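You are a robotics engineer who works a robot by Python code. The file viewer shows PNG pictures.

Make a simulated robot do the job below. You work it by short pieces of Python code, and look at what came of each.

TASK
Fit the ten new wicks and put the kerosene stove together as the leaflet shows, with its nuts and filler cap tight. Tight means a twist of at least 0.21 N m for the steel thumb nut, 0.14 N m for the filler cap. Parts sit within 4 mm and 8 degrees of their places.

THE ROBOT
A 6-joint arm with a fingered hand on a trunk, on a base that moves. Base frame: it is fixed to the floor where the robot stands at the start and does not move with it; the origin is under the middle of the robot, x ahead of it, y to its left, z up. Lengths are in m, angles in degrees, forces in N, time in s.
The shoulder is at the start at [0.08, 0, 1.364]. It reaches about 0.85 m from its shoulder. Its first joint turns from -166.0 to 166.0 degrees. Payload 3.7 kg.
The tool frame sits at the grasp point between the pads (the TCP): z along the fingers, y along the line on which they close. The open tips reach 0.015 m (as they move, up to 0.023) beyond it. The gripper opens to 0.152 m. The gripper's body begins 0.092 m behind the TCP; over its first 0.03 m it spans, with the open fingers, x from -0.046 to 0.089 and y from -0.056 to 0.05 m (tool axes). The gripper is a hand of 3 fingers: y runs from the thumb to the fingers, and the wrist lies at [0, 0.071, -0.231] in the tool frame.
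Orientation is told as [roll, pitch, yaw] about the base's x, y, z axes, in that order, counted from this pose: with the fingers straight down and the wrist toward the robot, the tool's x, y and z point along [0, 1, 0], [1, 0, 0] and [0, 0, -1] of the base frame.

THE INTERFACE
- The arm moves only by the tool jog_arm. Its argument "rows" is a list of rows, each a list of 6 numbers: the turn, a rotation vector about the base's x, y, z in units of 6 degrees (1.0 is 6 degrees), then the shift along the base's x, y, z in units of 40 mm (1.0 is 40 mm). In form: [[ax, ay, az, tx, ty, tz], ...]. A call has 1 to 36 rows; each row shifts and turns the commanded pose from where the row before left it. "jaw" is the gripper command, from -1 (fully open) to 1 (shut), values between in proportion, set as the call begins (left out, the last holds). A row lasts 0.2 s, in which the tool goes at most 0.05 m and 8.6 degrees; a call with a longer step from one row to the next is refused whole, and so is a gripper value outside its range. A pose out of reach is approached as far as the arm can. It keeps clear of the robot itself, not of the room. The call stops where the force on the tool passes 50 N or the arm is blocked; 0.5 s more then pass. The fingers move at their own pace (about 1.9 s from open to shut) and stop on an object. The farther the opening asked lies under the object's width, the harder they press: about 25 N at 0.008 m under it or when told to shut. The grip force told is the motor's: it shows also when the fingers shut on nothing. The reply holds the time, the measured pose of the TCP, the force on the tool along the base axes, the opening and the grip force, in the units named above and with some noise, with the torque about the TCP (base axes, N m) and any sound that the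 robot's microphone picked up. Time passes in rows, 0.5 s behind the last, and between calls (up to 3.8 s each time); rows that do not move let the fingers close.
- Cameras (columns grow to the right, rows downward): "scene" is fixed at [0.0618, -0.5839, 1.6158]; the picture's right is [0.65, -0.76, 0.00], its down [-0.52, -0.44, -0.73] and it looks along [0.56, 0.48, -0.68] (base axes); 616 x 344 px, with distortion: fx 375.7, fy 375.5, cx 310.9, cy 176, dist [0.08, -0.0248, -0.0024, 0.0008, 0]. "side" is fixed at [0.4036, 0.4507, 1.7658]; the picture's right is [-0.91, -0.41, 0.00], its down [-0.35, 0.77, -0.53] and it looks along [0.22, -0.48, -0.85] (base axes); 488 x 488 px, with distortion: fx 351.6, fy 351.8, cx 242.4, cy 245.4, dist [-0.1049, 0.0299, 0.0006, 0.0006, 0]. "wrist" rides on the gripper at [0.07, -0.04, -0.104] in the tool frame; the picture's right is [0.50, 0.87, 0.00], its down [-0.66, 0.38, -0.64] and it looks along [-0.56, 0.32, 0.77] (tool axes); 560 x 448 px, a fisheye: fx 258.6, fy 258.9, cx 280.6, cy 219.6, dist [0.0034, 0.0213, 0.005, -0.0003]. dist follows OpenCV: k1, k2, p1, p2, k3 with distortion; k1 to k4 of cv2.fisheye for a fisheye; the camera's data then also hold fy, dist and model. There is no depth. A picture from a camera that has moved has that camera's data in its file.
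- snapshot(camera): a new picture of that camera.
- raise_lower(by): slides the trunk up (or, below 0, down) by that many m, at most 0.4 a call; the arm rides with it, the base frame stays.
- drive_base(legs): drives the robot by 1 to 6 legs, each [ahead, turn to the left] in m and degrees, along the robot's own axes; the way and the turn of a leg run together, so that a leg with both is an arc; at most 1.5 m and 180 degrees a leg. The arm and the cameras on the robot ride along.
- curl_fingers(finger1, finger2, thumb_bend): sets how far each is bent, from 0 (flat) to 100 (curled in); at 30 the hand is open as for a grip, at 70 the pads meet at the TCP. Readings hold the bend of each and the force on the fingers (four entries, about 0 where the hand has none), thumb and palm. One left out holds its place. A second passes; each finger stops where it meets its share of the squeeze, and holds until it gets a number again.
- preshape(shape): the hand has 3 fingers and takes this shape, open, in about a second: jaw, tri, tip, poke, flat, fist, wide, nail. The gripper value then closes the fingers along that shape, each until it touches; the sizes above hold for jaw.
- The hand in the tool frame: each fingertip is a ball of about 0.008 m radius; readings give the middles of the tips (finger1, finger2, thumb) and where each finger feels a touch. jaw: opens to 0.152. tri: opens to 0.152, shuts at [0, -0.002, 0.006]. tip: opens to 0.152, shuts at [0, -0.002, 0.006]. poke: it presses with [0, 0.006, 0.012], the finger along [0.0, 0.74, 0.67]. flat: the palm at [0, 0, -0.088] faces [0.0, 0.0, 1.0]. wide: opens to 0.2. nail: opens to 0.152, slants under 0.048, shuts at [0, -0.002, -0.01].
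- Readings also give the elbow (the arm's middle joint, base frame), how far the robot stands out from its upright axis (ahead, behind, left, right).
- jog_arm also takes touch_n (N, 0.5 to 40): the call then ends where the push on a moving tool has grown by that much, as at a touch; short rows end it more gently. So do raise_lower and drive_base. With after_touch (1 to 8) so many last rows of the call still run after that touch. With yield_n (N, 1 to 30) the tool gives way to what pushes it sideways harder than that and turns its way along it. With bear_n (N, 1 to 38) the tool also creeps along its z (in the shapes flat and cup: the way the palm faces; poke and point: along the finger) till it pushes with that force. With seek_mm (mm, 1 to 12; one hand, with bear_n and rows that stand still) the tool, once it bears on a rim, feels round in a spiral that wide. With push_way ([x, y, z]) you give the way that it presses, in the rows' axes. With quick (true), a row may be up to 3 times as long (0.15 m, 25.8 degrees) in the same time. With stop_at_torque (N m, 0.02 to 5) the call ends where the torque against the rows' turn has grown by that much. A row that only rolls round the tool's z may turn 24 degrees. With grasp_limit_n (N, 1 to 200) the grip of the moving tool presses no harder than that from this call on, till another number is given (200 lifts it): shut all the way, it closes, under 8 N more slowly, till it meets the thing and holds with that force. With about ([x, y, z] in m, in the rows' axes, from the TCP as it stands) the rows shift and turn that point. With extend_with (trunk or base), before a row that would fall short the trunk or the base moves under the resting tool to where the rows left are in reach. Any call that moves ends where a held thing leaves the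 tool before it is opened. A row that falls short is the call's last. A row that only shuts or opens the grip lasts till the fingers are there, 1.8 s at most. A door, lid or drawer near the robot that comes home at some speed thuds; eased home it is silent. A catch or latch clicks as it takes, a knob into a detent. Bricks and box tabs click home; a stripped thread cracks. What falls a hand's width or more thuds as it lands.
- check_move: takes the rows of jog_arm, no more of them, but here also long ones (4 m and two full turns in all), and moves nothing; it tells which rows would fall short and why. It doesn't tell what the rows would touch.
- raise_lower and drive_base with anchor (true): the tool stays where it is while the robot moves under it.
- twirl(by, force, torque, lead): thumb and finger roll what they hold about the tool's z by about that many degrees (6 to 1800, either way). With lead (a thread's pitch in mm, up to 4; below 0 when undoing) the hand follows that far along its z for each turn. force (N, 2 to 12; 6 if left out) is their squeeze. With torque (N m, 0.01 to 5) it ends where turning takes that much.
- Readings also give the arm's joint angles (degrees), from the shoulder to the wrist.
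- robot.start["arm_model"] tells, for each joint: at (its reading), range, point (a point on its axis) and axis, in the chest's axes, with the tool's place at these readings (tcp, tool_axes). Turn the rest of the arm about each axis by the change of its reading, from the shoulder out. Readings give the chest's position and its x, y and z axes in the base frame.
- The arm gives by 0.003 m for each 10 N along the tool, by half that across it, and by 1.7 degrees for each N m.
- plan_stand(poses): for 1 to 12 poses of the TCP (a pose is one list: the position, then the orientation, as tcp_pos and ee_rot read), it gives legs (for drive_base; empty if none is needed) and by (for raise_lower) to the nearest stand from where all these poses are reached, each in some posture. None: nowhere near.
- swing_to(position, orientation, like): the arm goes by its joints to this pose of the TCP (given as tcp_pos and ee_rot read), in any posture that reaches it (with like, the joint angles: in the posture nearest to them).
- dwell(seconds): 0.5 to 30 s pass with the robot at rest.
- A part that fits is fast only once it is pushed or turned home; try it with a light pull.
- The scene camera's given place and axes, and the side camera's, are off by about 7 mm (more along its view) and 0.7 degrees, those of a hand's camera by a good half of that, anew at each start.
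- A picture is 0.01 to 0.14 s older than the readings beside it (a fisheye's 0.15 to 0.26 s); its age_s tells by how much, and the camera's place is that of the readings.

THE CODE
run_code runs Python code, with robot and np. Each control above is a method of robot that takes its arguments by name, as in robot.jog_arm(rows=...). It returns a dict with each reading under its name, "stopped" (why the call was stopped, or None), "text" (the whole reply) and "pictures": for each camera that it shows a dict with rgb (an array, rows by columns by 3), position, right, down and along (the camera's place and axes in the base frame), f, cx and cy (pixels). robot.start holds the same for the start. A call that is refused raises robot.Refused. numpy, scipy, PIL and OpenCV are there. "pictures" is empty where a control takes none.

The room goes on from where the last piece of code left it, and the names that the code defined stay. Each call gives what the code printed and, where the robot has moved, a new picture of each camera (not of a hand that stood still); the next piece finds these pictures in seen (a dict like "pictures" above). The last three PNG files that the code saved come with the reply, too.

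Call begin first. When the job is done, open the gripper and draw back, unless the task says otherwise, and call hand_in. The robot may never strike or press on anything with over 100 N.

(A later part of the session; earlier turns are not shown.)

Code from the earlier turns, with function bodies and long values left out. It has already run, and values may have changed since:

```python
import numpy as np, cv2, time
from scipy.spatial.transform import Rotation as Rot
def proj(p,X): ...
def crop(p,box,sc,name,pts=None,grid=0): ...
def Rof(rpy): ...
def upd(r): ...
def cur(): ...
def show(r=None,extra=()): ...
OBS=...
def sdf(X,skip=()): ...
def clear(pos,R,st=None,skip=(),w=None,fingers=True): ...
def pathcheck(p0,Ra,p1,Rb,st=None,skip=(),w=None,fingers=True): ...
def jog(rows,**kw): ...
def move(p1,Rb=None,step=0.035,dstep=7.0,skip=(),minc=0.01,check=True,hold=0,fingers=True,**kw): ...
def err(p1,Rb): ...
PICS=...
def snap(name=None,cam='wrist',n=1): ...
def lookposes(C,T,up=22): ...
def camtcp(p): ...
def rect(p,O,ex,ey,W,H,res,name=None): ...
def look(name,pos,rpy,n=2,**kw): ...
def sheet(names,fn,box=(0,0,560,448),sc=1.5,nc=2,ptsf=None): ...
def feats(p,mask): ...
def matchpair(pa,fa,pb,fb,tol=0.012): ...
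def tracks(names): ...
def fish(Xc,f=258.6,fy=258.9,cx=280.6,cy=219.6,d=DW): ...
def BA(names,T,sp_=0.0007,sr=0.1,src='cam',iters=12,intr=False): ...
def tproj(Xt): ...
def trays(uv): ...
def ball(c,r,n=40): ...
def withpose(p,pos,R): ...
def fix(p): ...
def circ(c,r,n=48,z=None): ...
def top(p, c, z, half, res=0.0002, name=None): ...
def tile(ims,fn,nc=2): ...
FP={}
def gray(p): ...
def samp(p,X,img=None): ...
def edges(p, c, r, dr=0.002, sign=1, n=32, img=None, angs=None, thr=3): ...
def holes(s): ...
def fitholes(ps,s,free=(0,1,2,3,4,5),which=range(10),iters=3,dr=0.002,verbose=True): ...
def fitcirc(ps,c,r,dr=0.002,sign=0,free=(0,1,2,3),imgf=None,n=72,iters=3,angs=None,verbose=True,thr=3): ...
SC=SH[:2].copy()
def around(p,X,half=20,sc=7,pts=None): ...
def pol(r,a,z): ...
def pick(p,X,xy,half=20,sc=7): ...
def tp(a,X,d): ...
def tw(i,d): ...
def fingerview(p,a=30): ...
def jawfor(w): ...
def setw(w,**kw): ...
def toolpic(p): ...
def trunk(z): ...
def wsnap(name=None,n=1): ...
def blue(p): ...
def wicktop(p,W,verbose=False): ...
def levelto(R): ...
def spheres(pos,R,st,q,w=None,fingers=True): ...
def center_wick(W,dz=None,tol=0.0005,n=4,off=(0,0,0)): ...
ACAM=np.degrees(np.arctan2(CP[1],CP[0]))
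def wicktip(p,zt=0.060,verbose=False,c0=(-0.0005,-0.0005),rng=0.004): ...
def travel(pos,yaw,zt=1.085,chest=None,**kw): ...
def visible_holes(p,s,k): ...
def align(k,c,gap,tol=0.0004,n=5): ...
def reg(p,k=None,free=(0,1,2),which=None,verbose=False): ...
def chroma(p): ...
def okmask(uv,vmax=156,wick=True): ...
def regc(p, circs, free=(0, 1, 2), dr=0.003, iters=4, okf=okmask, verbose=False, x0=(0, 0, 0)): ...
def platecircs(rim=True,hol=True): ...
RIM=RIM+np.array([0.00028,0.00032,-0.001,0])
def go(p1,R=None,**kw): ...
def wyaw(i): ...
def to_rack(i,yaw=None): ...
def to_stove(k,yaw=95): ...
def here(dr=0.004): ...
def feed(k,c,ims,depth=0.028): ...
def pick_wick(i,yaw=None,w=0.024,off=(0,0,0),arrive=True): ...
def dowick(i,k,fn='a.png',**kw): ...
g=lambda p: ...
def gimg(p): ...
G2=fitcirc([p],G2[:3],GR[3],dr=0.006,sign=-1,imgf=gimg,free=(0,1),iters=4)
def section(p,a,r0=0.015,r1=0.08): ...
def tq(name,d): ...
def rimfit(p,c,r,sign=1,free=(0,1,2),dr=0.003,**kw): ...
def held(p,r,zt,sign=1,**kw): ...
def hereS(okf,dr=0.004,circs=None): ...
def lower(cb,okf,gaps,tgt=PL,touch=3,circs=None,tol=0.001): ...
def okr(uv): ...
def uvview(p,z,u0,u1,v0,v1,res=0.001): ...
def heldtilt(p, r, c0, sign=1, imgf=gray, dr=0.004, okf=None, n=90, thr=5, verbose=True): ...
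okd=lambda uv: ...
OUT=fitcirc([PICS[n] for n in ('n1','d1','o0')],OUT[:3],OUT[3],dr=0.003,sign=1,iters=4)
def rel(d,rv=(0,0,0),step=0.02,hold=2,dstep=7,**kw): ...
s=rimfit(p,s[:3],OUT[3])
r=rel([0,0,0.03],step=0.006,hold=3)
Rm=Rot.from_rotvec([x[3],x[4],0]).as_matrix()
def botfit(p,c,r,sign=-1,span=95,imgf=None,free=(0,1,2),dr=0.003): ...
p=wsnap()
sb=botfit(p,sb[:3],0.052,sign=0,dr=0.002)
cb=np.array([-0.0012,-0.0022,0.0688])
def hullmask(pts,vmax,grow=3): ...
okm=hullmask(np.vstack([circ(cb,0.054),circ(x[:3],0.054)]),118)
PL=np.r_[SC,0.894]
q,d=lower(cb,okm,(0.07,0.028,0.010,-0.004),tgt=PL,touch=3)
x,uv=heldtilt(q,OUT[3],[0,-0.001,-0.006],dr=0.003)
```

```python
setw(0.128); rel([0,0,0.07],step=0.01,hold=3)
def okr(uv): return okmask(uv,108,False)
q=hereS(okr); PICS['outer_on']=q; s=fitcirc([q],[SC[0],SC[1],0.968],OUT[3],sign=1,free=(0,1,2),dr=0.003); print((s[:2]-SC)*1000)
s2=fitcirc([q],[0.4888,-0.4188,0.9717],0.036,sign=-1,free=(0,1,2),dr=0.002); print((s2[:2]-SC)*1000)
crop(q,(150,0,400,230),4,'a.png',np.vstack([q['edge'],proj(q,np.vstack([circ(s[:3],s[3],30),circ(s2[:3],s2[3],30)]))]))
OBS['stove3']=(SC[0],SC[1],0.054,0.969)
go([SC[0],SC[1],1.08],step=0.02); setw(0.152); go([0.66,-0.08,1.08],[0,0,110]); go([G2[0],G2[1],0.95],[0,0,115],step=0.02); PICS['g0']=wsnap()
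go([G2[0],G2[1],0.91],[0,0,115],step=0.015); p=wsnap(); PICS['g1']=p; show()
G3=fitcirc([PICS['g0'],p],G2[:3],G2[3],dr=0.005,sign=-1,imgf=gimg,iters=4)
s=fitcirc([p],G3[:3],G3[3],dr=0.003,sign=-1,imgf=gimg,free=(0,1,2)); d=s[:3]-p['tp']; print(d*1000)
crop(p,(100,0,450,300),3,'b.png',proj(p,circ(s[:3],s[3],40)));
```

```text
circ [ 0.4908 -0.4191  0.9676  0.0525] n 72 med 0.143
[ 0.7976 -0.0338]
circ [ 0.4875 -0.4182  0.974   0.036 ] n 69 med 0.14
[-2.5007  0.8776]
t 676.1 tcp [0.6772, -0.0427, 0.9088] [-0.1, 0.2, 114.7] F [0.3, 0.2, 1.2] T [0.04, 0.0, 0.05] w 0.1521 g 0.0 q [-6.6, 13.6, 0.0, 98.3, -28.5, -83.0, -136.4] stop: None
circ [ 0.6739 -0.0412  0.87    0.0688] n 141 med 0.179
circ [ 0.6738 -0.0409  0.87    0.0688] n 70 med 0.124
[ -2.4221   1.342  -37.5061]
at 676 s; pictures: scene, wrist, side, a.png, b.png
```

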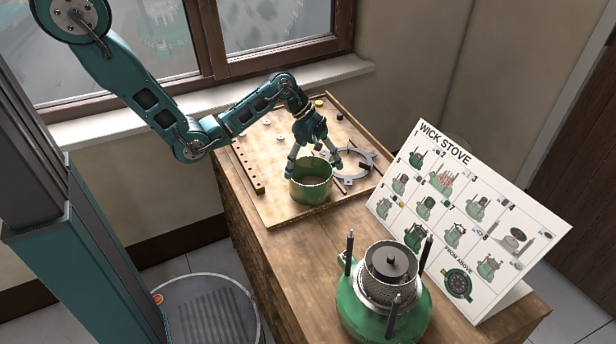

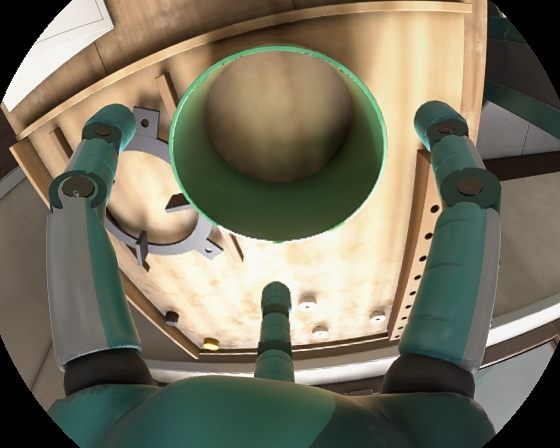

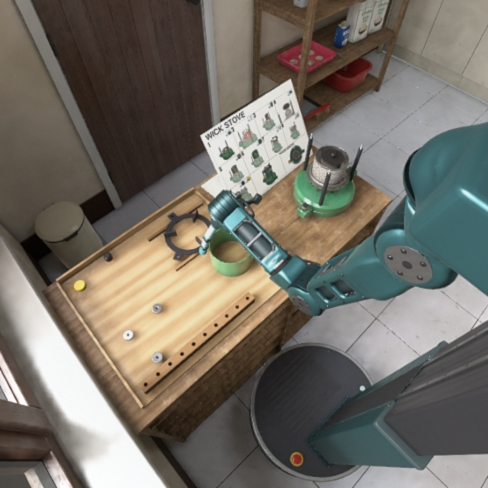

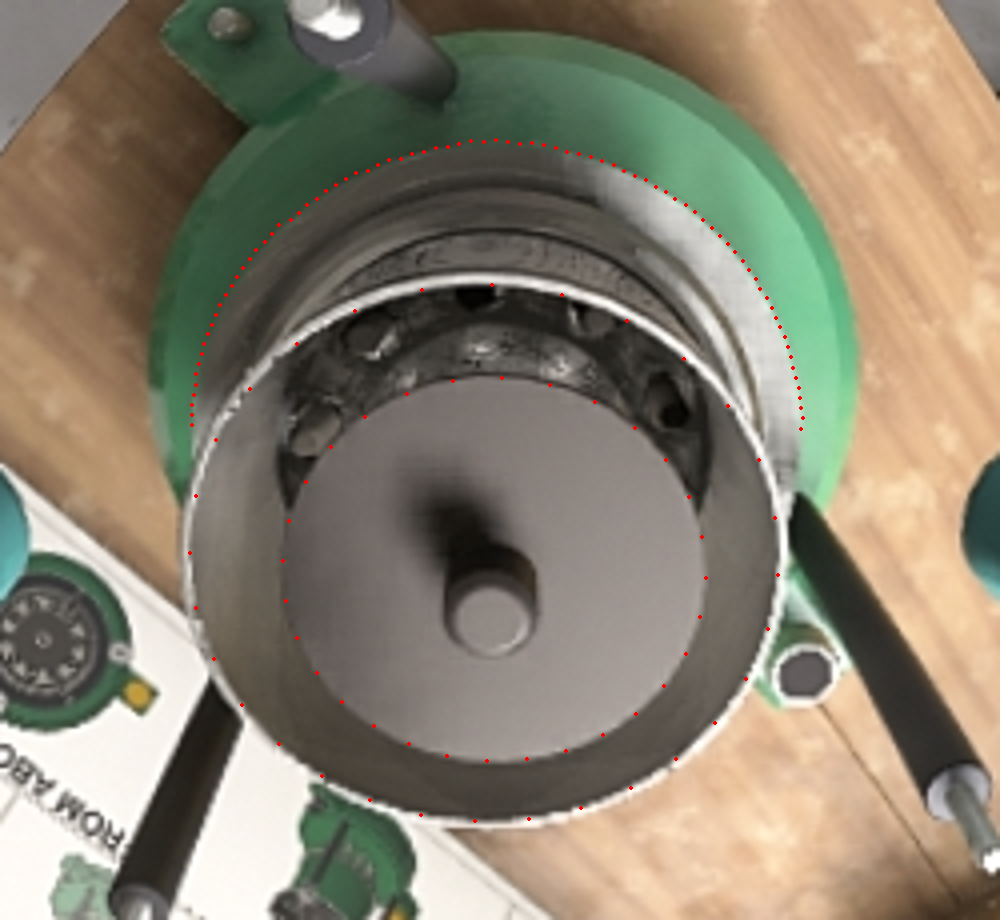

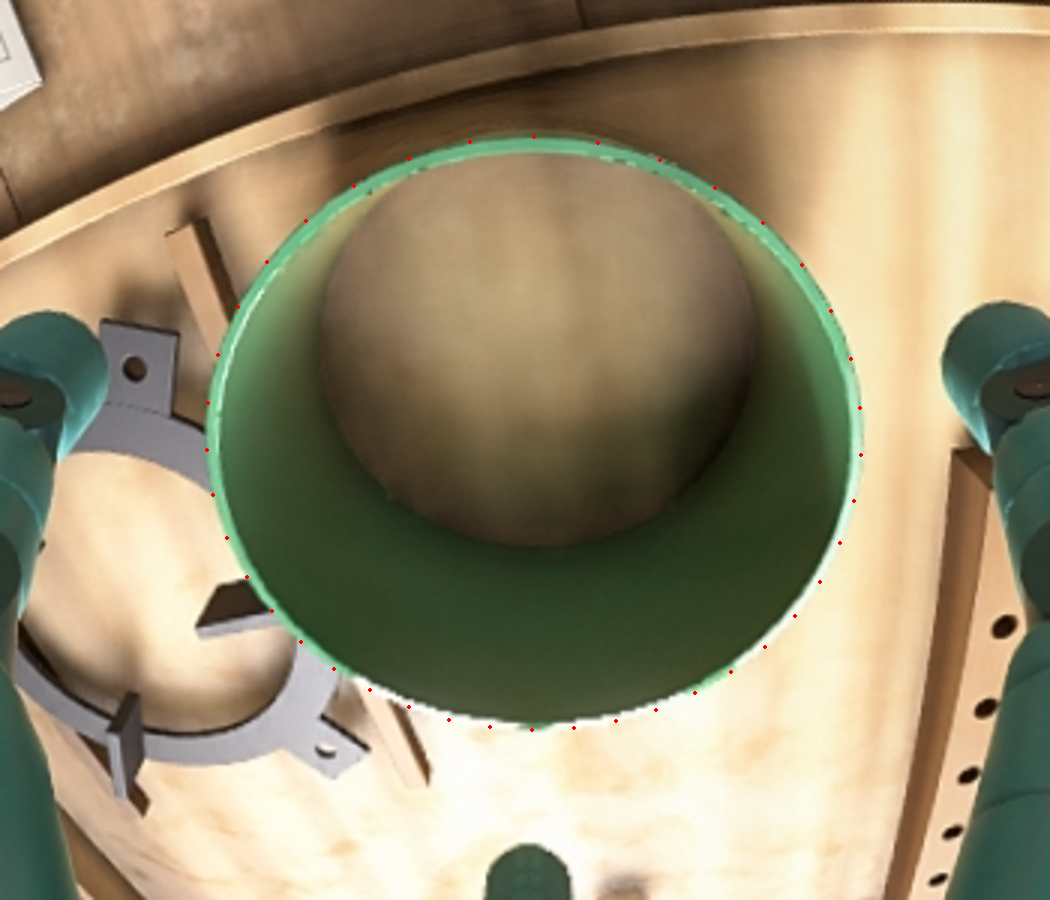

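```python
def gfit(p,c): return fitcirc([p],c,G3[3],dr=0.003,sign=-1,imgf=gimg,free=(0,1,2))
r=rel([d[0],d[1],d[2]+0.02],step=0.008,hold=3); p=wsnap(); s=gfit(p,G3[:3]); d=s[:3]-p['tp']; print(d*1000)
r=rel([d[0],d[1],d[2]-0.008],step=0.004,touch_n=3,hold=3); show(); p=wsnap(); s=gfit(p,s[:3]); d=s[:3]-p['tp']; print(d*1000)
assert d[2]>0.004 and not r['stopped']
if np.hypot(*d[:2])>0.0015: rel([d[0],d[1],0],hold=3)
jog([[0]*6],jaw=1,grasp_limit_n=12); r=upd(robot.dwell(seconds=0.8)); show(extra=('finger forces','mean force','fingertips','touch'))
r=rel([0,0,0.03],step=0.006,hold=3); show(extra=('finger forces','mean force'))
p=wsnap(); x,uv=heldtilt(p,G3[3],[0,0.001,-0.008],sign=-1,imgf=gimg,dr=0.004)
Rm=Rot.from_rotvec([x[3],x[4],0]).as_matrix(); cb=x[:3]+Rm@[0,0,0.081]; print(cb*1000)
sb=botfit(p,cb,0.0665,sign=1,imgf=gimg,span=110)
crop(p,(100,10,450,330),3.5,'a.png',np.vstack([uv,tproj(circ(sb[:3],sb[3],40))]));
```

```text
circ [ 0.6755 -0.0415  0.8711  0.0688] n 70 med 0.107
[ -0.5113   0.4069 -19.6556]
t 679.6 tcp [0.6723, -0.0412, 0.8631] [-0.1, 0.2, 114.7] F [0.6, -0.7, -0.2] T [-0.04, -0.01, 0.02] w 0.1521 g 0.1 q [-6.5, 11.6, 0.0, 91.2, -29.3, -75.0, -132.1] stop: None
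circ [ 0.675  -0.0415  0.8711  0.0688] n 66 med 0.138
[1.7305 0.667  8.709 ]
t 682.6 tcp [0.6738, -0.0407, 0.863] [-0.2, 0.1, 114.7] F [0.8, -0.8, 0.6] T [0.06, 0.01, 0.01] w 0.1294 g 12.1 q [-6.6, 12.0, 0.0, 90.7, -29.3, -75.0, -131.9] stop: None ('finger forces', [11.1, 10.1, 0.0, 0.0, 12.7, 0.0]) ('mean force', [-0.19, -0.03, 0.3]) ('fingertips', [[0.0628, 0.0367, 0.0069], [-0.0599, 0.0351, 0.0073], [0.0003, -0.0743, 0.0068]]) ('touch', [[0.0574, 0.0329, 0.0071], [-0.0559, 0.0315, 0.0066], [0.0008, -0.0692, -0.0015]])
t 684.3 tcp [0.6745, -0.0407, 0.8936] [-0.1, 0.2, 114.7] F [-0.3, -0.1, -1.4] T [0.04, -0.02, 0.0] w 0.1294 g 12.0 q [-6.8, 12.8, 0.0, 96.2, -28.8, -80.5, -134.9] stop: None ('finger forces', [11.1, 10.2, 0.0, 0.1, 12.7, 0.0]) ('mean force', [-0.22, 0.1, -1.54])
held [ 0.5  0.9 -8.6] tilt [0.8 0.6] 79 0.16
[ 1.3381 -0.2424 72.3997]
circ [0.0007 0.0009 0.0765 0.0665] n 27 med 0.174
at 684 s; pictures: scene, wrist, side, a.png
```

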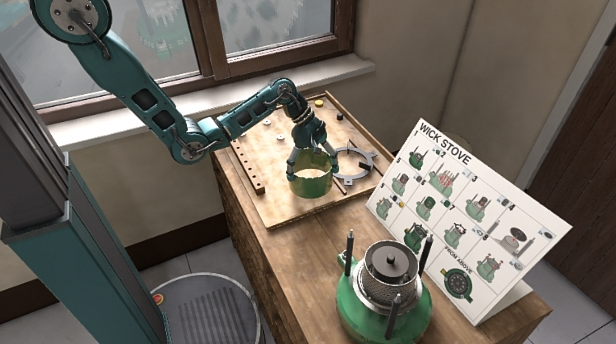

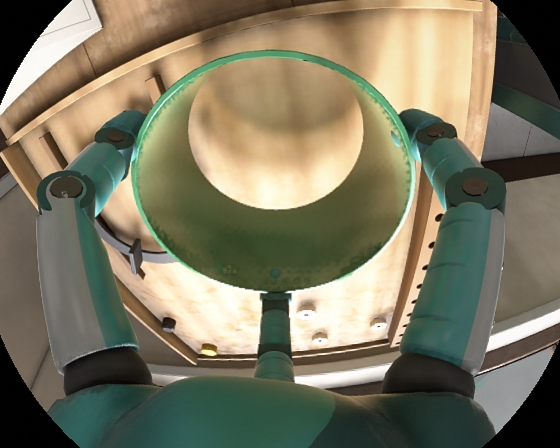

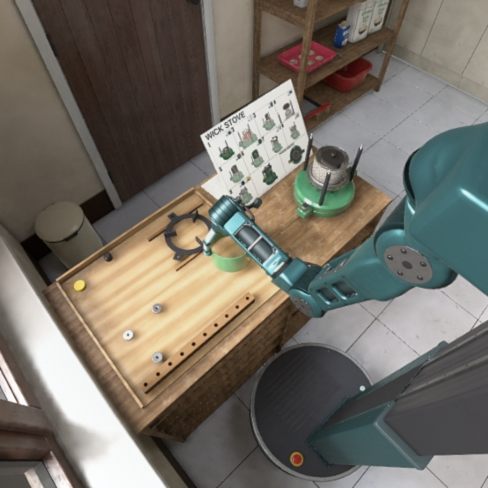

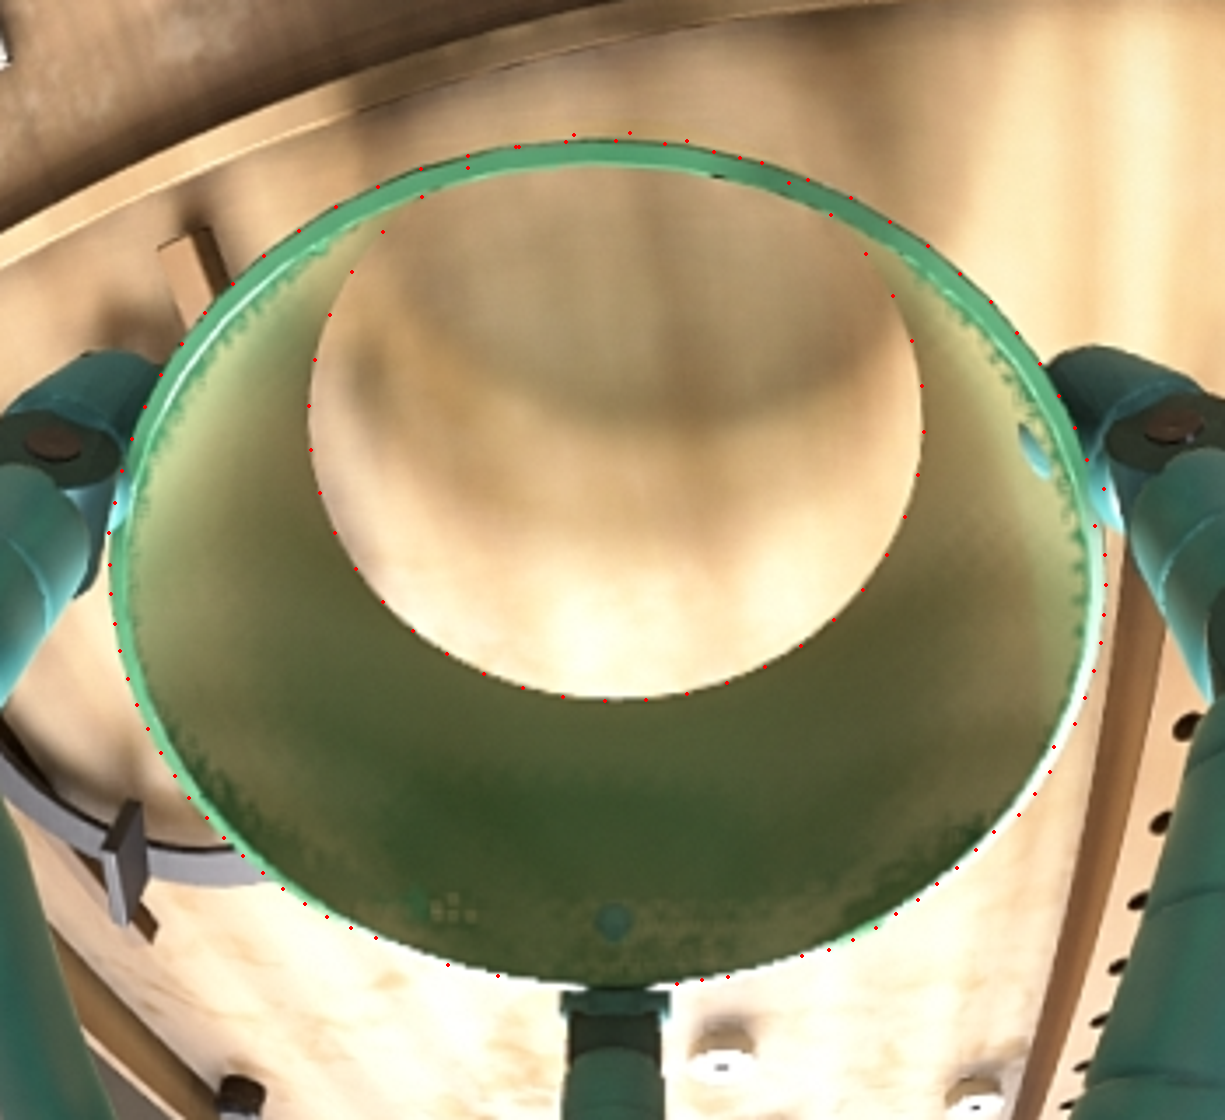

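```python
del OBS['green']
cb=np.array([0.001,0.0006,0.0735])
go([0.675,-0.041,0.98],step=0.02); trunk(1.47); show()
go([0.66,-0.10,1.12],[0,0,112],step=0.025,dstep=4); go([SC[0],SC[1],1.12],[0,0,88],step=0.025,dstep=4); trunk(1.42); show()
OS=np.array([0.4908,-0.4191,0.9676])
def inmask(c_bot,r):
    m=np.zeros((448,560),np.uint8); cv2.fillConvexPoly(m,cv2.convexHull(np.round(tproj(circ(c_bot,r))).astype(np.int32)),255); return m
mb=inmask(cb,0.064)&inmask(x[:3],0.064)
def okin(uv):
    i=np.clip(np.round(uv).astype(int),0,[559,447]); return (mb[i[:,1],i[:,0]]>0)
CS=[(OS,OUT[3],1,gray,120,1.0)]
q=hereS(okin,circs=CS); d=PL-(q['tp']+q['tR']@cb); print(d*1000,q['shift']*1000)
x,uv=heldtilt(q,G3[3],x[:3],sign=-1,imgf=gimg,dr=0.003); sb=botfit(q,cb,0.0665,sign=0,span=110,free=(0,1,3))
crop(q,(100,10,450,330),3.5,'a.png',np.vstack([q['edge'],uv,tproj(circ(sb[:3],sb[3],40))]));
```

```text
t 687.8 tcp [0.6739, -0.0405, 1.0508] [-0.1, 0.2, 114.7] F [0.0, -0.3, -0.9] T [0.03, -0.03, -0.01] w 0.1294 g 11.7 q [-6.9, 17.5, 0.0, 108.6, -28.6, -95.7, -143.0] stop: None
t 695.0 tcp [0.4891, -0.4174, 1.0731] [0.2, 0.4, 88.2] F [-0.7, -0.6, -2.6] T [-0.04, 0.01, -0.05] w 0.1293 g 11.9 q [43.0, 46.4, 0.0, 71.7, -15.8, -80.7, -158.5] stop: None
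[   0.5293   -3.6548 -102.249 ] [-0.8394 -0.9451  2.3563]
held [ 0.2  0.6 -8.9] tilt [-0.   0.3] 74 0.12
circ [ 0.0021 -0.0003  0.0735  0.0651] n 49 med 0.132
at 695 s; pictures: scene, wrist, side, a.png
```

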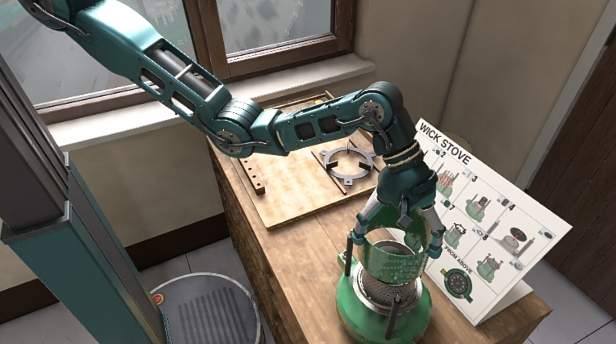

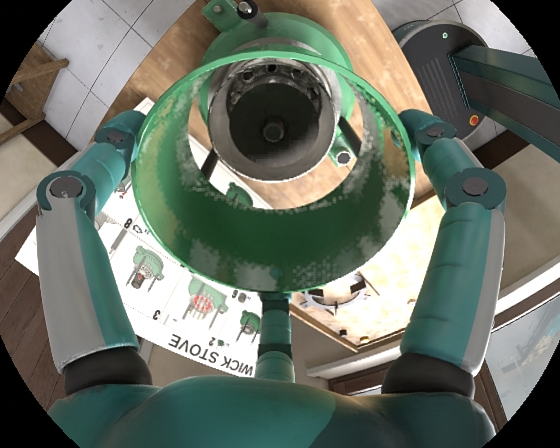

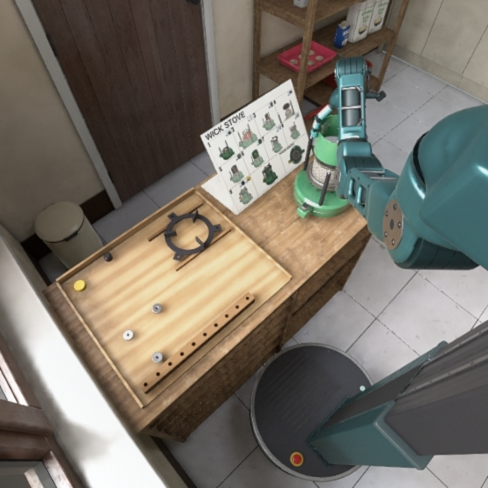

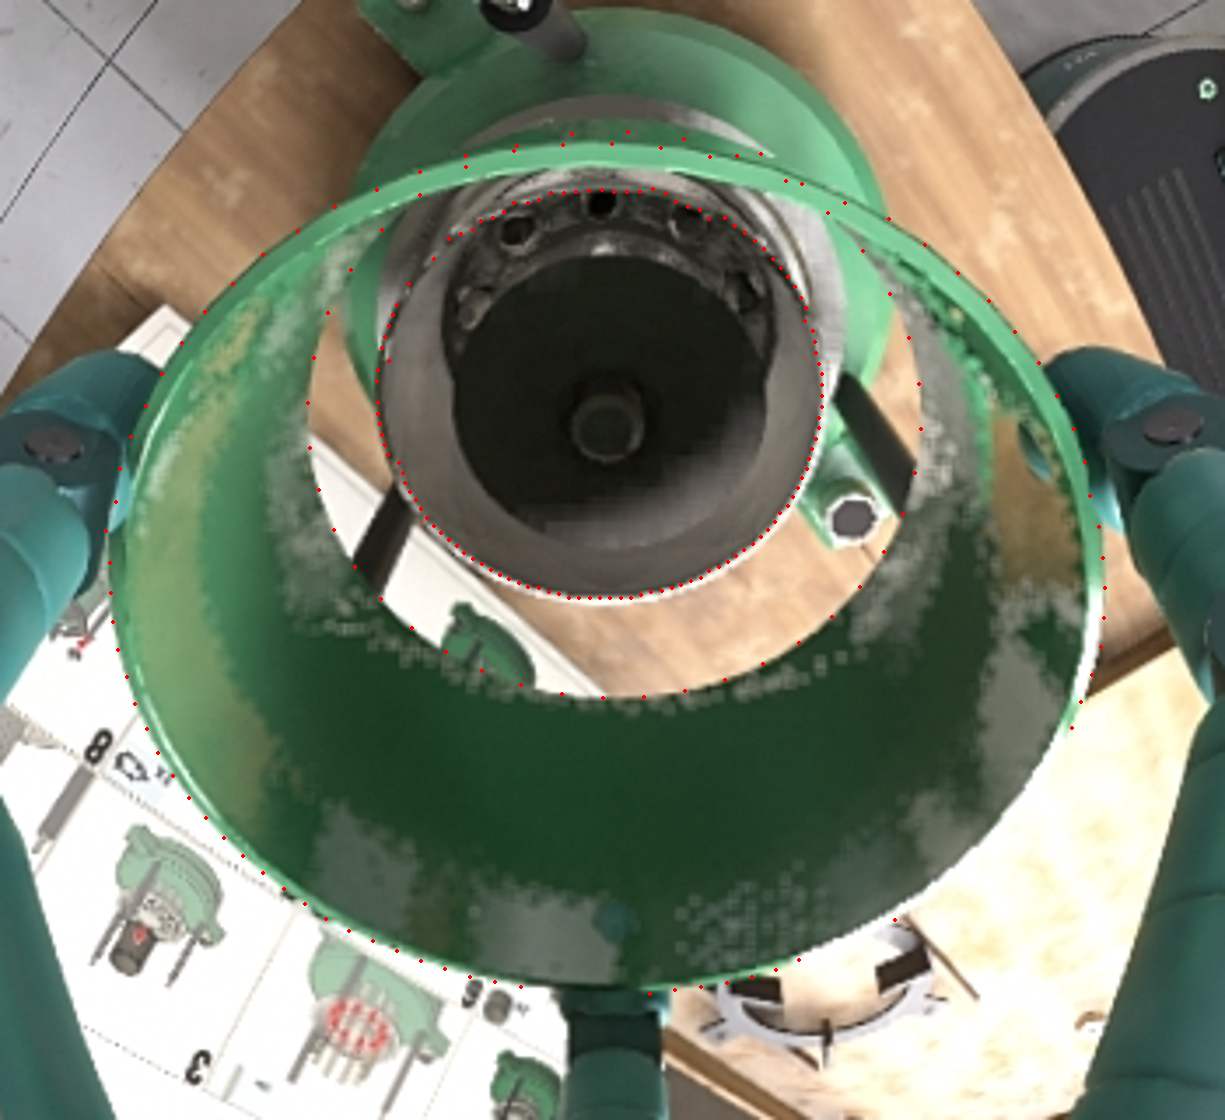

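```python
cb=np.array([0.0009,0.0004,0.0745]); mb=inmask(x[:3],0.0645)
e=err(cur()[0],Rof([0,0,88]))[1]; rel([d[0],d[1],0],e,hold=3)
q,d=lower(cb,okin,(0.07,0.035,0.012,-0.005),tgt=PL,touch=3,circs=CS)
x,uv=heldtilt(q,G3[3],x[:3],sign=-1,imgf=gimg,dr=0.003)
crop(q,(100,0,450,330),3.5,'a.png',np.vstack([q['edge'],proj(q,circ(RIM[:3],RIM[3],60))]));
```

```text
d [ -1.9  -1.1 -98.5] 114
 d [  2.2   0.9 -69.8] 114
 d [  1.2   1.2 -38.1] 64
 d [ -1.4  -0.8 -11.9] 89
  touch
 end d [0.2 0.5 2.5] [0.7, -0.16, -1.82] [0.01, -0.04, 0.0] [-0.2, -0.1, 87.7]
held [ 0.2  0.6 -8.9] tilt [0.1 0.2] 82 0.11
at 708 s; pictures: scene, wrist, side, a.png
```

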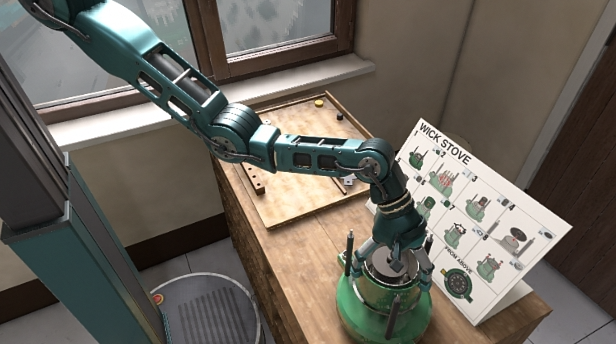

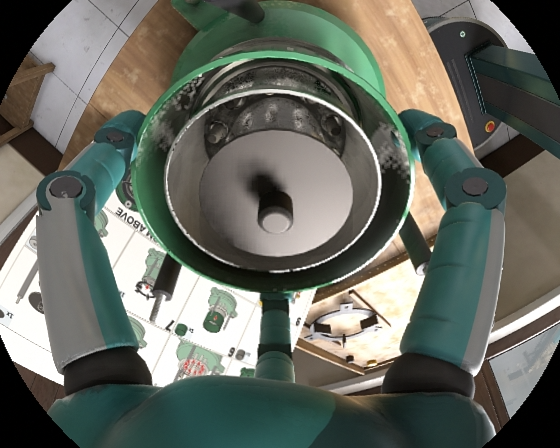

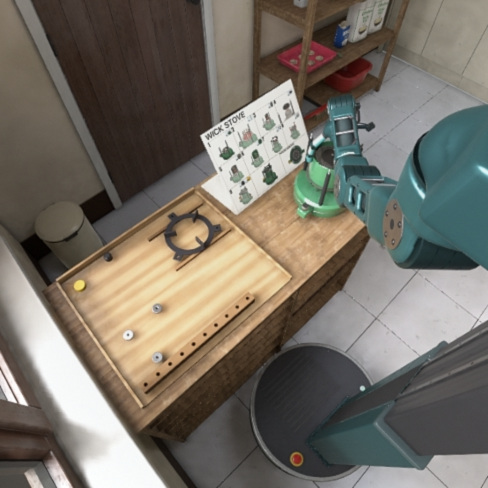

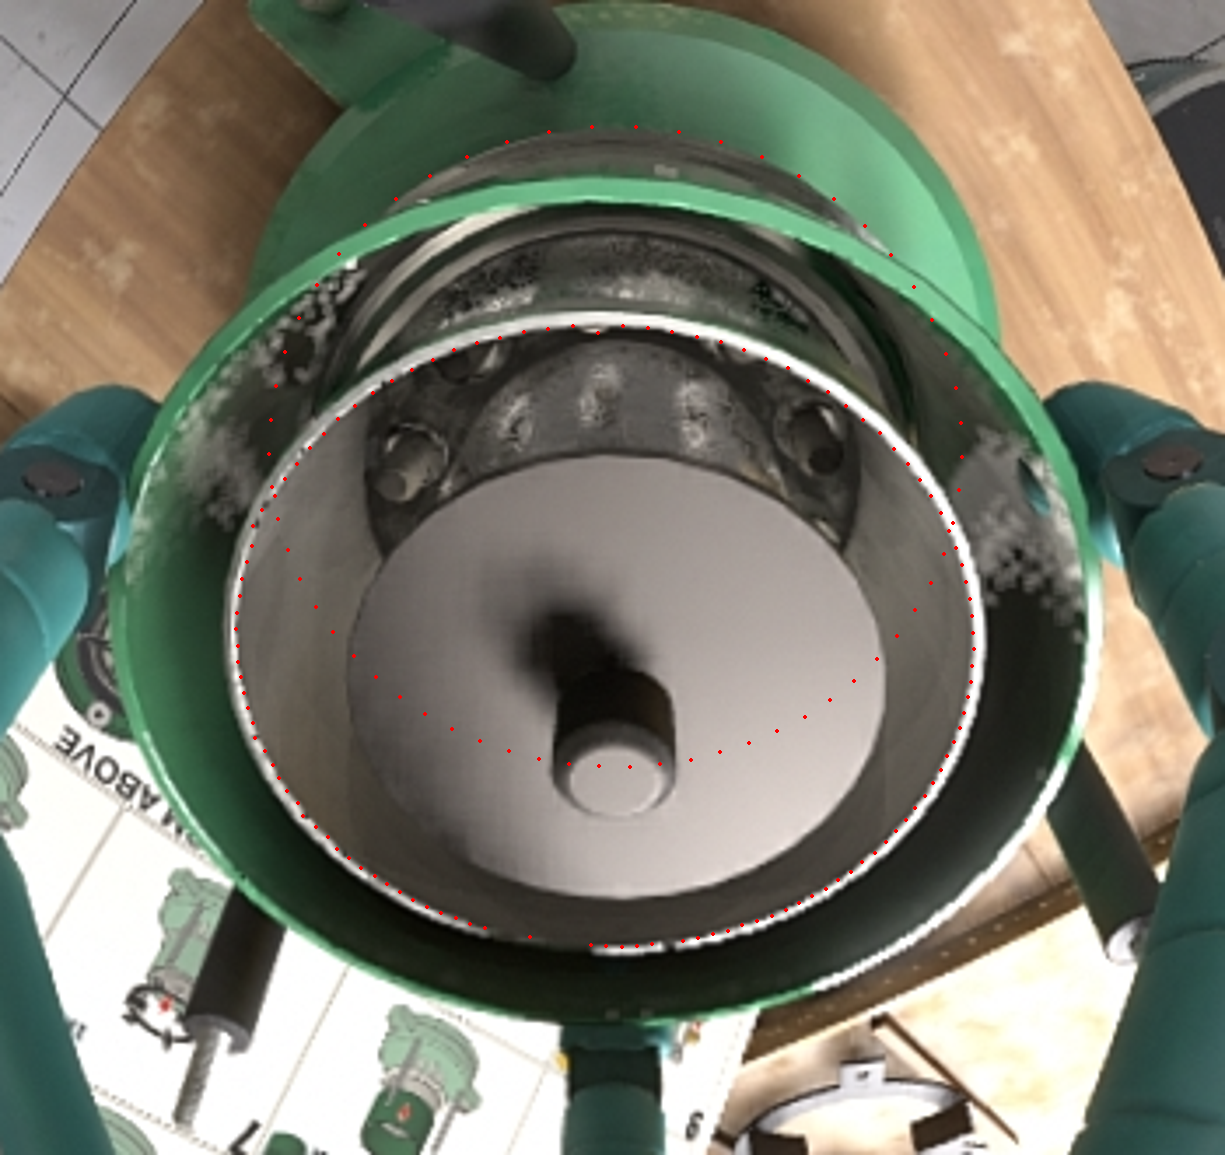

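```python
r=rel([0,0,-0.002],step=0.0007,touch_n=2.5,hold=3); r=upd(robot.dwell(seconds=0.5)); show(extra=('mean force',))
setw(0.152); rel([0,0,0.085],step=0.008,hold=3)
OBS['stove4']=(SC[0],SC[1],0.069,0.976)
TK=fitcirc([FP['s%d'%i] for i in range(8)],[SC[0],SC[1],0.835],0.104,dr=0.008,sign=-1,imgf=gimg,n=120,iters=5)
vs=[]
for pos,rpy in (([SC[0],SC[1],1.06],[0,0,88]),([SC[0]+0.05,SC[1]+0.04,1.06],[0,0,92]),([SC[0]-0.05,SC[1]+0.01,1.07],[0,0,75])):
    go(pos,rpy,step=0.02); p=wsnap(n=2); q=regc(p,CS,dr=0.004,okf=lambda uv:okmask(uv,220,False),verbose=True); vs.append(q)
s2=fitcirc(vs,[0.488,-0.4185,0.972],0.036,sign=-1,dr=0.002); print('disc',(s2[:2]-SC)*1000)
s3=fitcirc(vs,[SC[0],SC[1],0.975],G3[3],sign=-1,imgf=gimg,dr=0.003); print('drum',(s3[:2]-SC)*1000)
tile([crop(q,(130,0,430,230),2.6,None,proj(q,np.vstack([circ(s3[:3],s3[3],30),circ(s2[:3],s2[3],30),circ(RIM[:3],RIM[3],60)]))) for q in vs],'a.png')
```

```text
t 709.9 tcp [0.4903, -0.42, 0.9678] [-0.2, -0.1, 87.7] F [-0.3, 1.0, -2.3] T [0.01, -0.03, 0.0] w 0.1292 g 11.7 q [43.2, 43.3, 0.0, 54.6, -17.5, -61.7, -152.1] stop: None ('mean force', [0.02, 0.3, -1.41])
circ [ 0.4895 -0.4194  0.8339  0.1057] n 725 med 0.241
reg shift [ 0.07 -1.25  0.64] n 120 med 0.14
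reg shift [ 0.83 -0.64  0.77] n 81 med 0.117
reg shift [ 1.84  1.72 -0.02] n 119 med 0.141
circ [ 0.4888 -0.4176  0.9714  0.0367] n 198 med 0.153
disc [-1.2116  1.4293]
circ [ 0.4884 -0.4204  0.9778  0.0672] n 188 med 0.223
drum [-1.5781 -1.294 ]
at 718 s; pictures: scene, wrist, side, a.png
```

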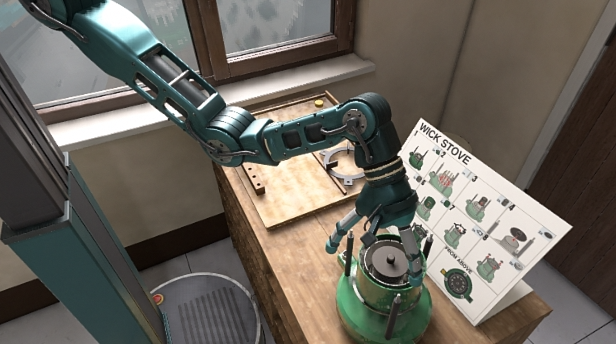

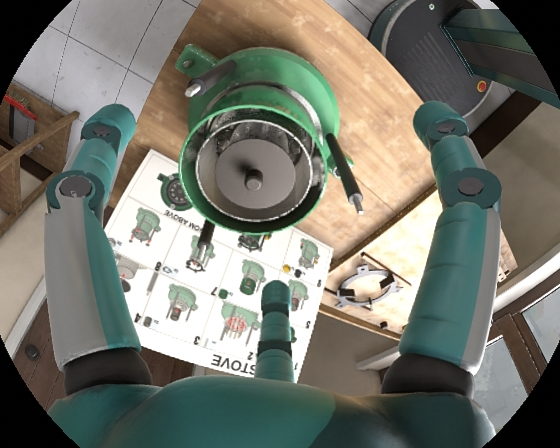

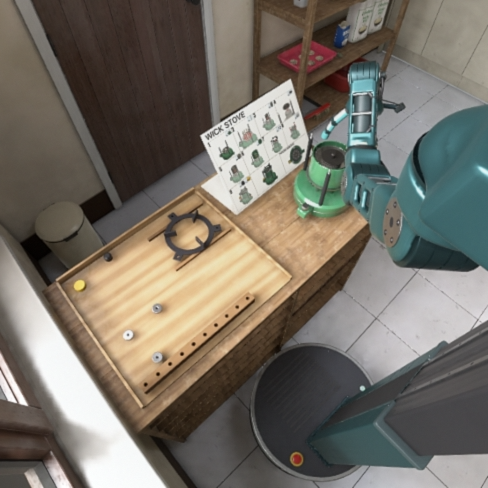

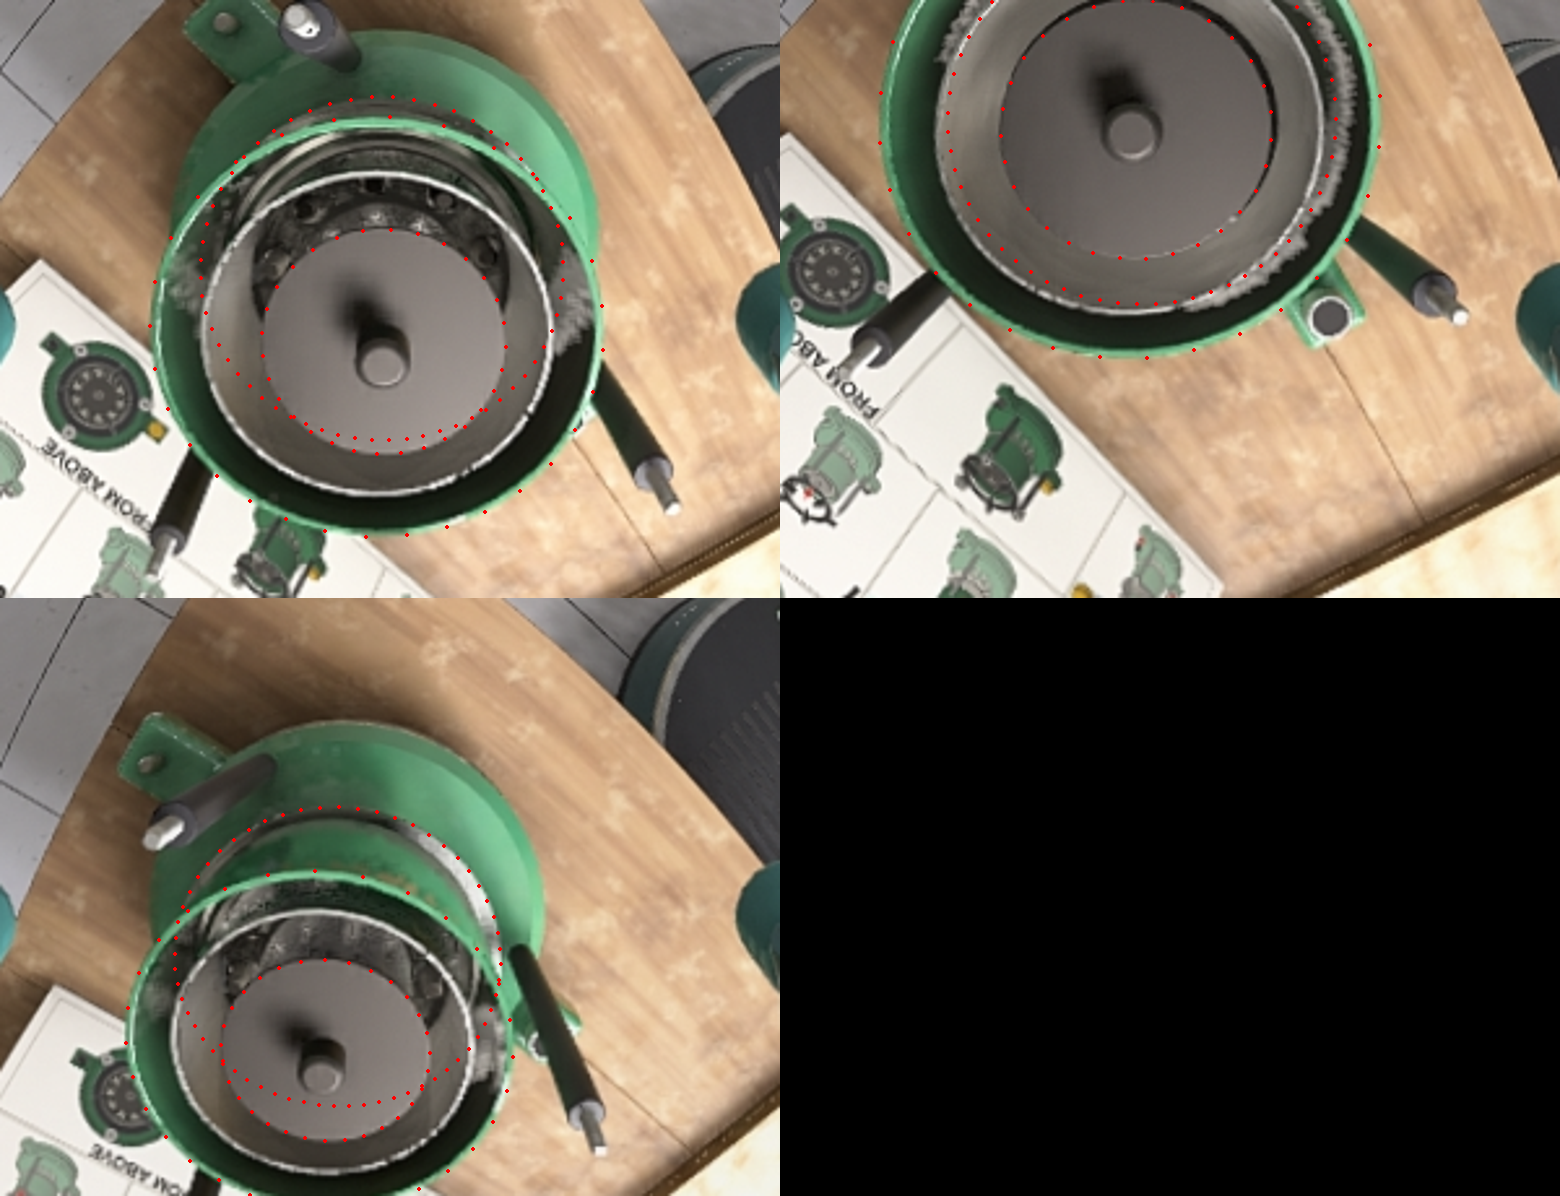

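```python
go([0.50,-0.38,1.09],[0,0,85]); go([0.66,-0.12,1.10],[0,0,105]); go([0.80,-0.05,1.10],[0,0,115]); trunk(1.28); show()
for i,(pos,rpy) in enumerate((([0.84,-0.03,0.95],[0,0,120]),([0.80,-0.06,0.93],[0,0,100]),([0.835,-0.065,0.90],[0,0,90]))):
    go(pos,rpy,step=0.02,dstep=4); PICS['r%d'%i]=wsnap(n=2)
show()
tile([top(PICS['r%d'%i],(0.839,-0.064),0.804,0.135,0.00035) for i in range(3)]+[top(FP['t0'],(0.839,-0.064),0.804,0.135,0.00035)],'a.png')
```

```text
t 726.0 tcp [0.7969, -0.0489, 0.9579] [0.1, -0.2, 114.9] F [0.3, -1.0, -0.2] T [0.01, 0.01, 0.0] w 0.1517 g 0.1 q [-10.2, 43.8, 0.0, 83.7, -30.2, -98.4, -141.7] stop: None
t 730.6 tcp [0.8348, -0.0642, 0.9023] [0.3, -0.1, 90.0] F [-0.1, 0.8, 0.7] T [0.03, 0.01, 0.03] w 0.1517 g 0.0 q [-11.0, 53.4, 0.0, 50.1, -38.7, -92.1, -109.1] stop: None
at 731 s; pictures: scene, wrist, side, a.png
```

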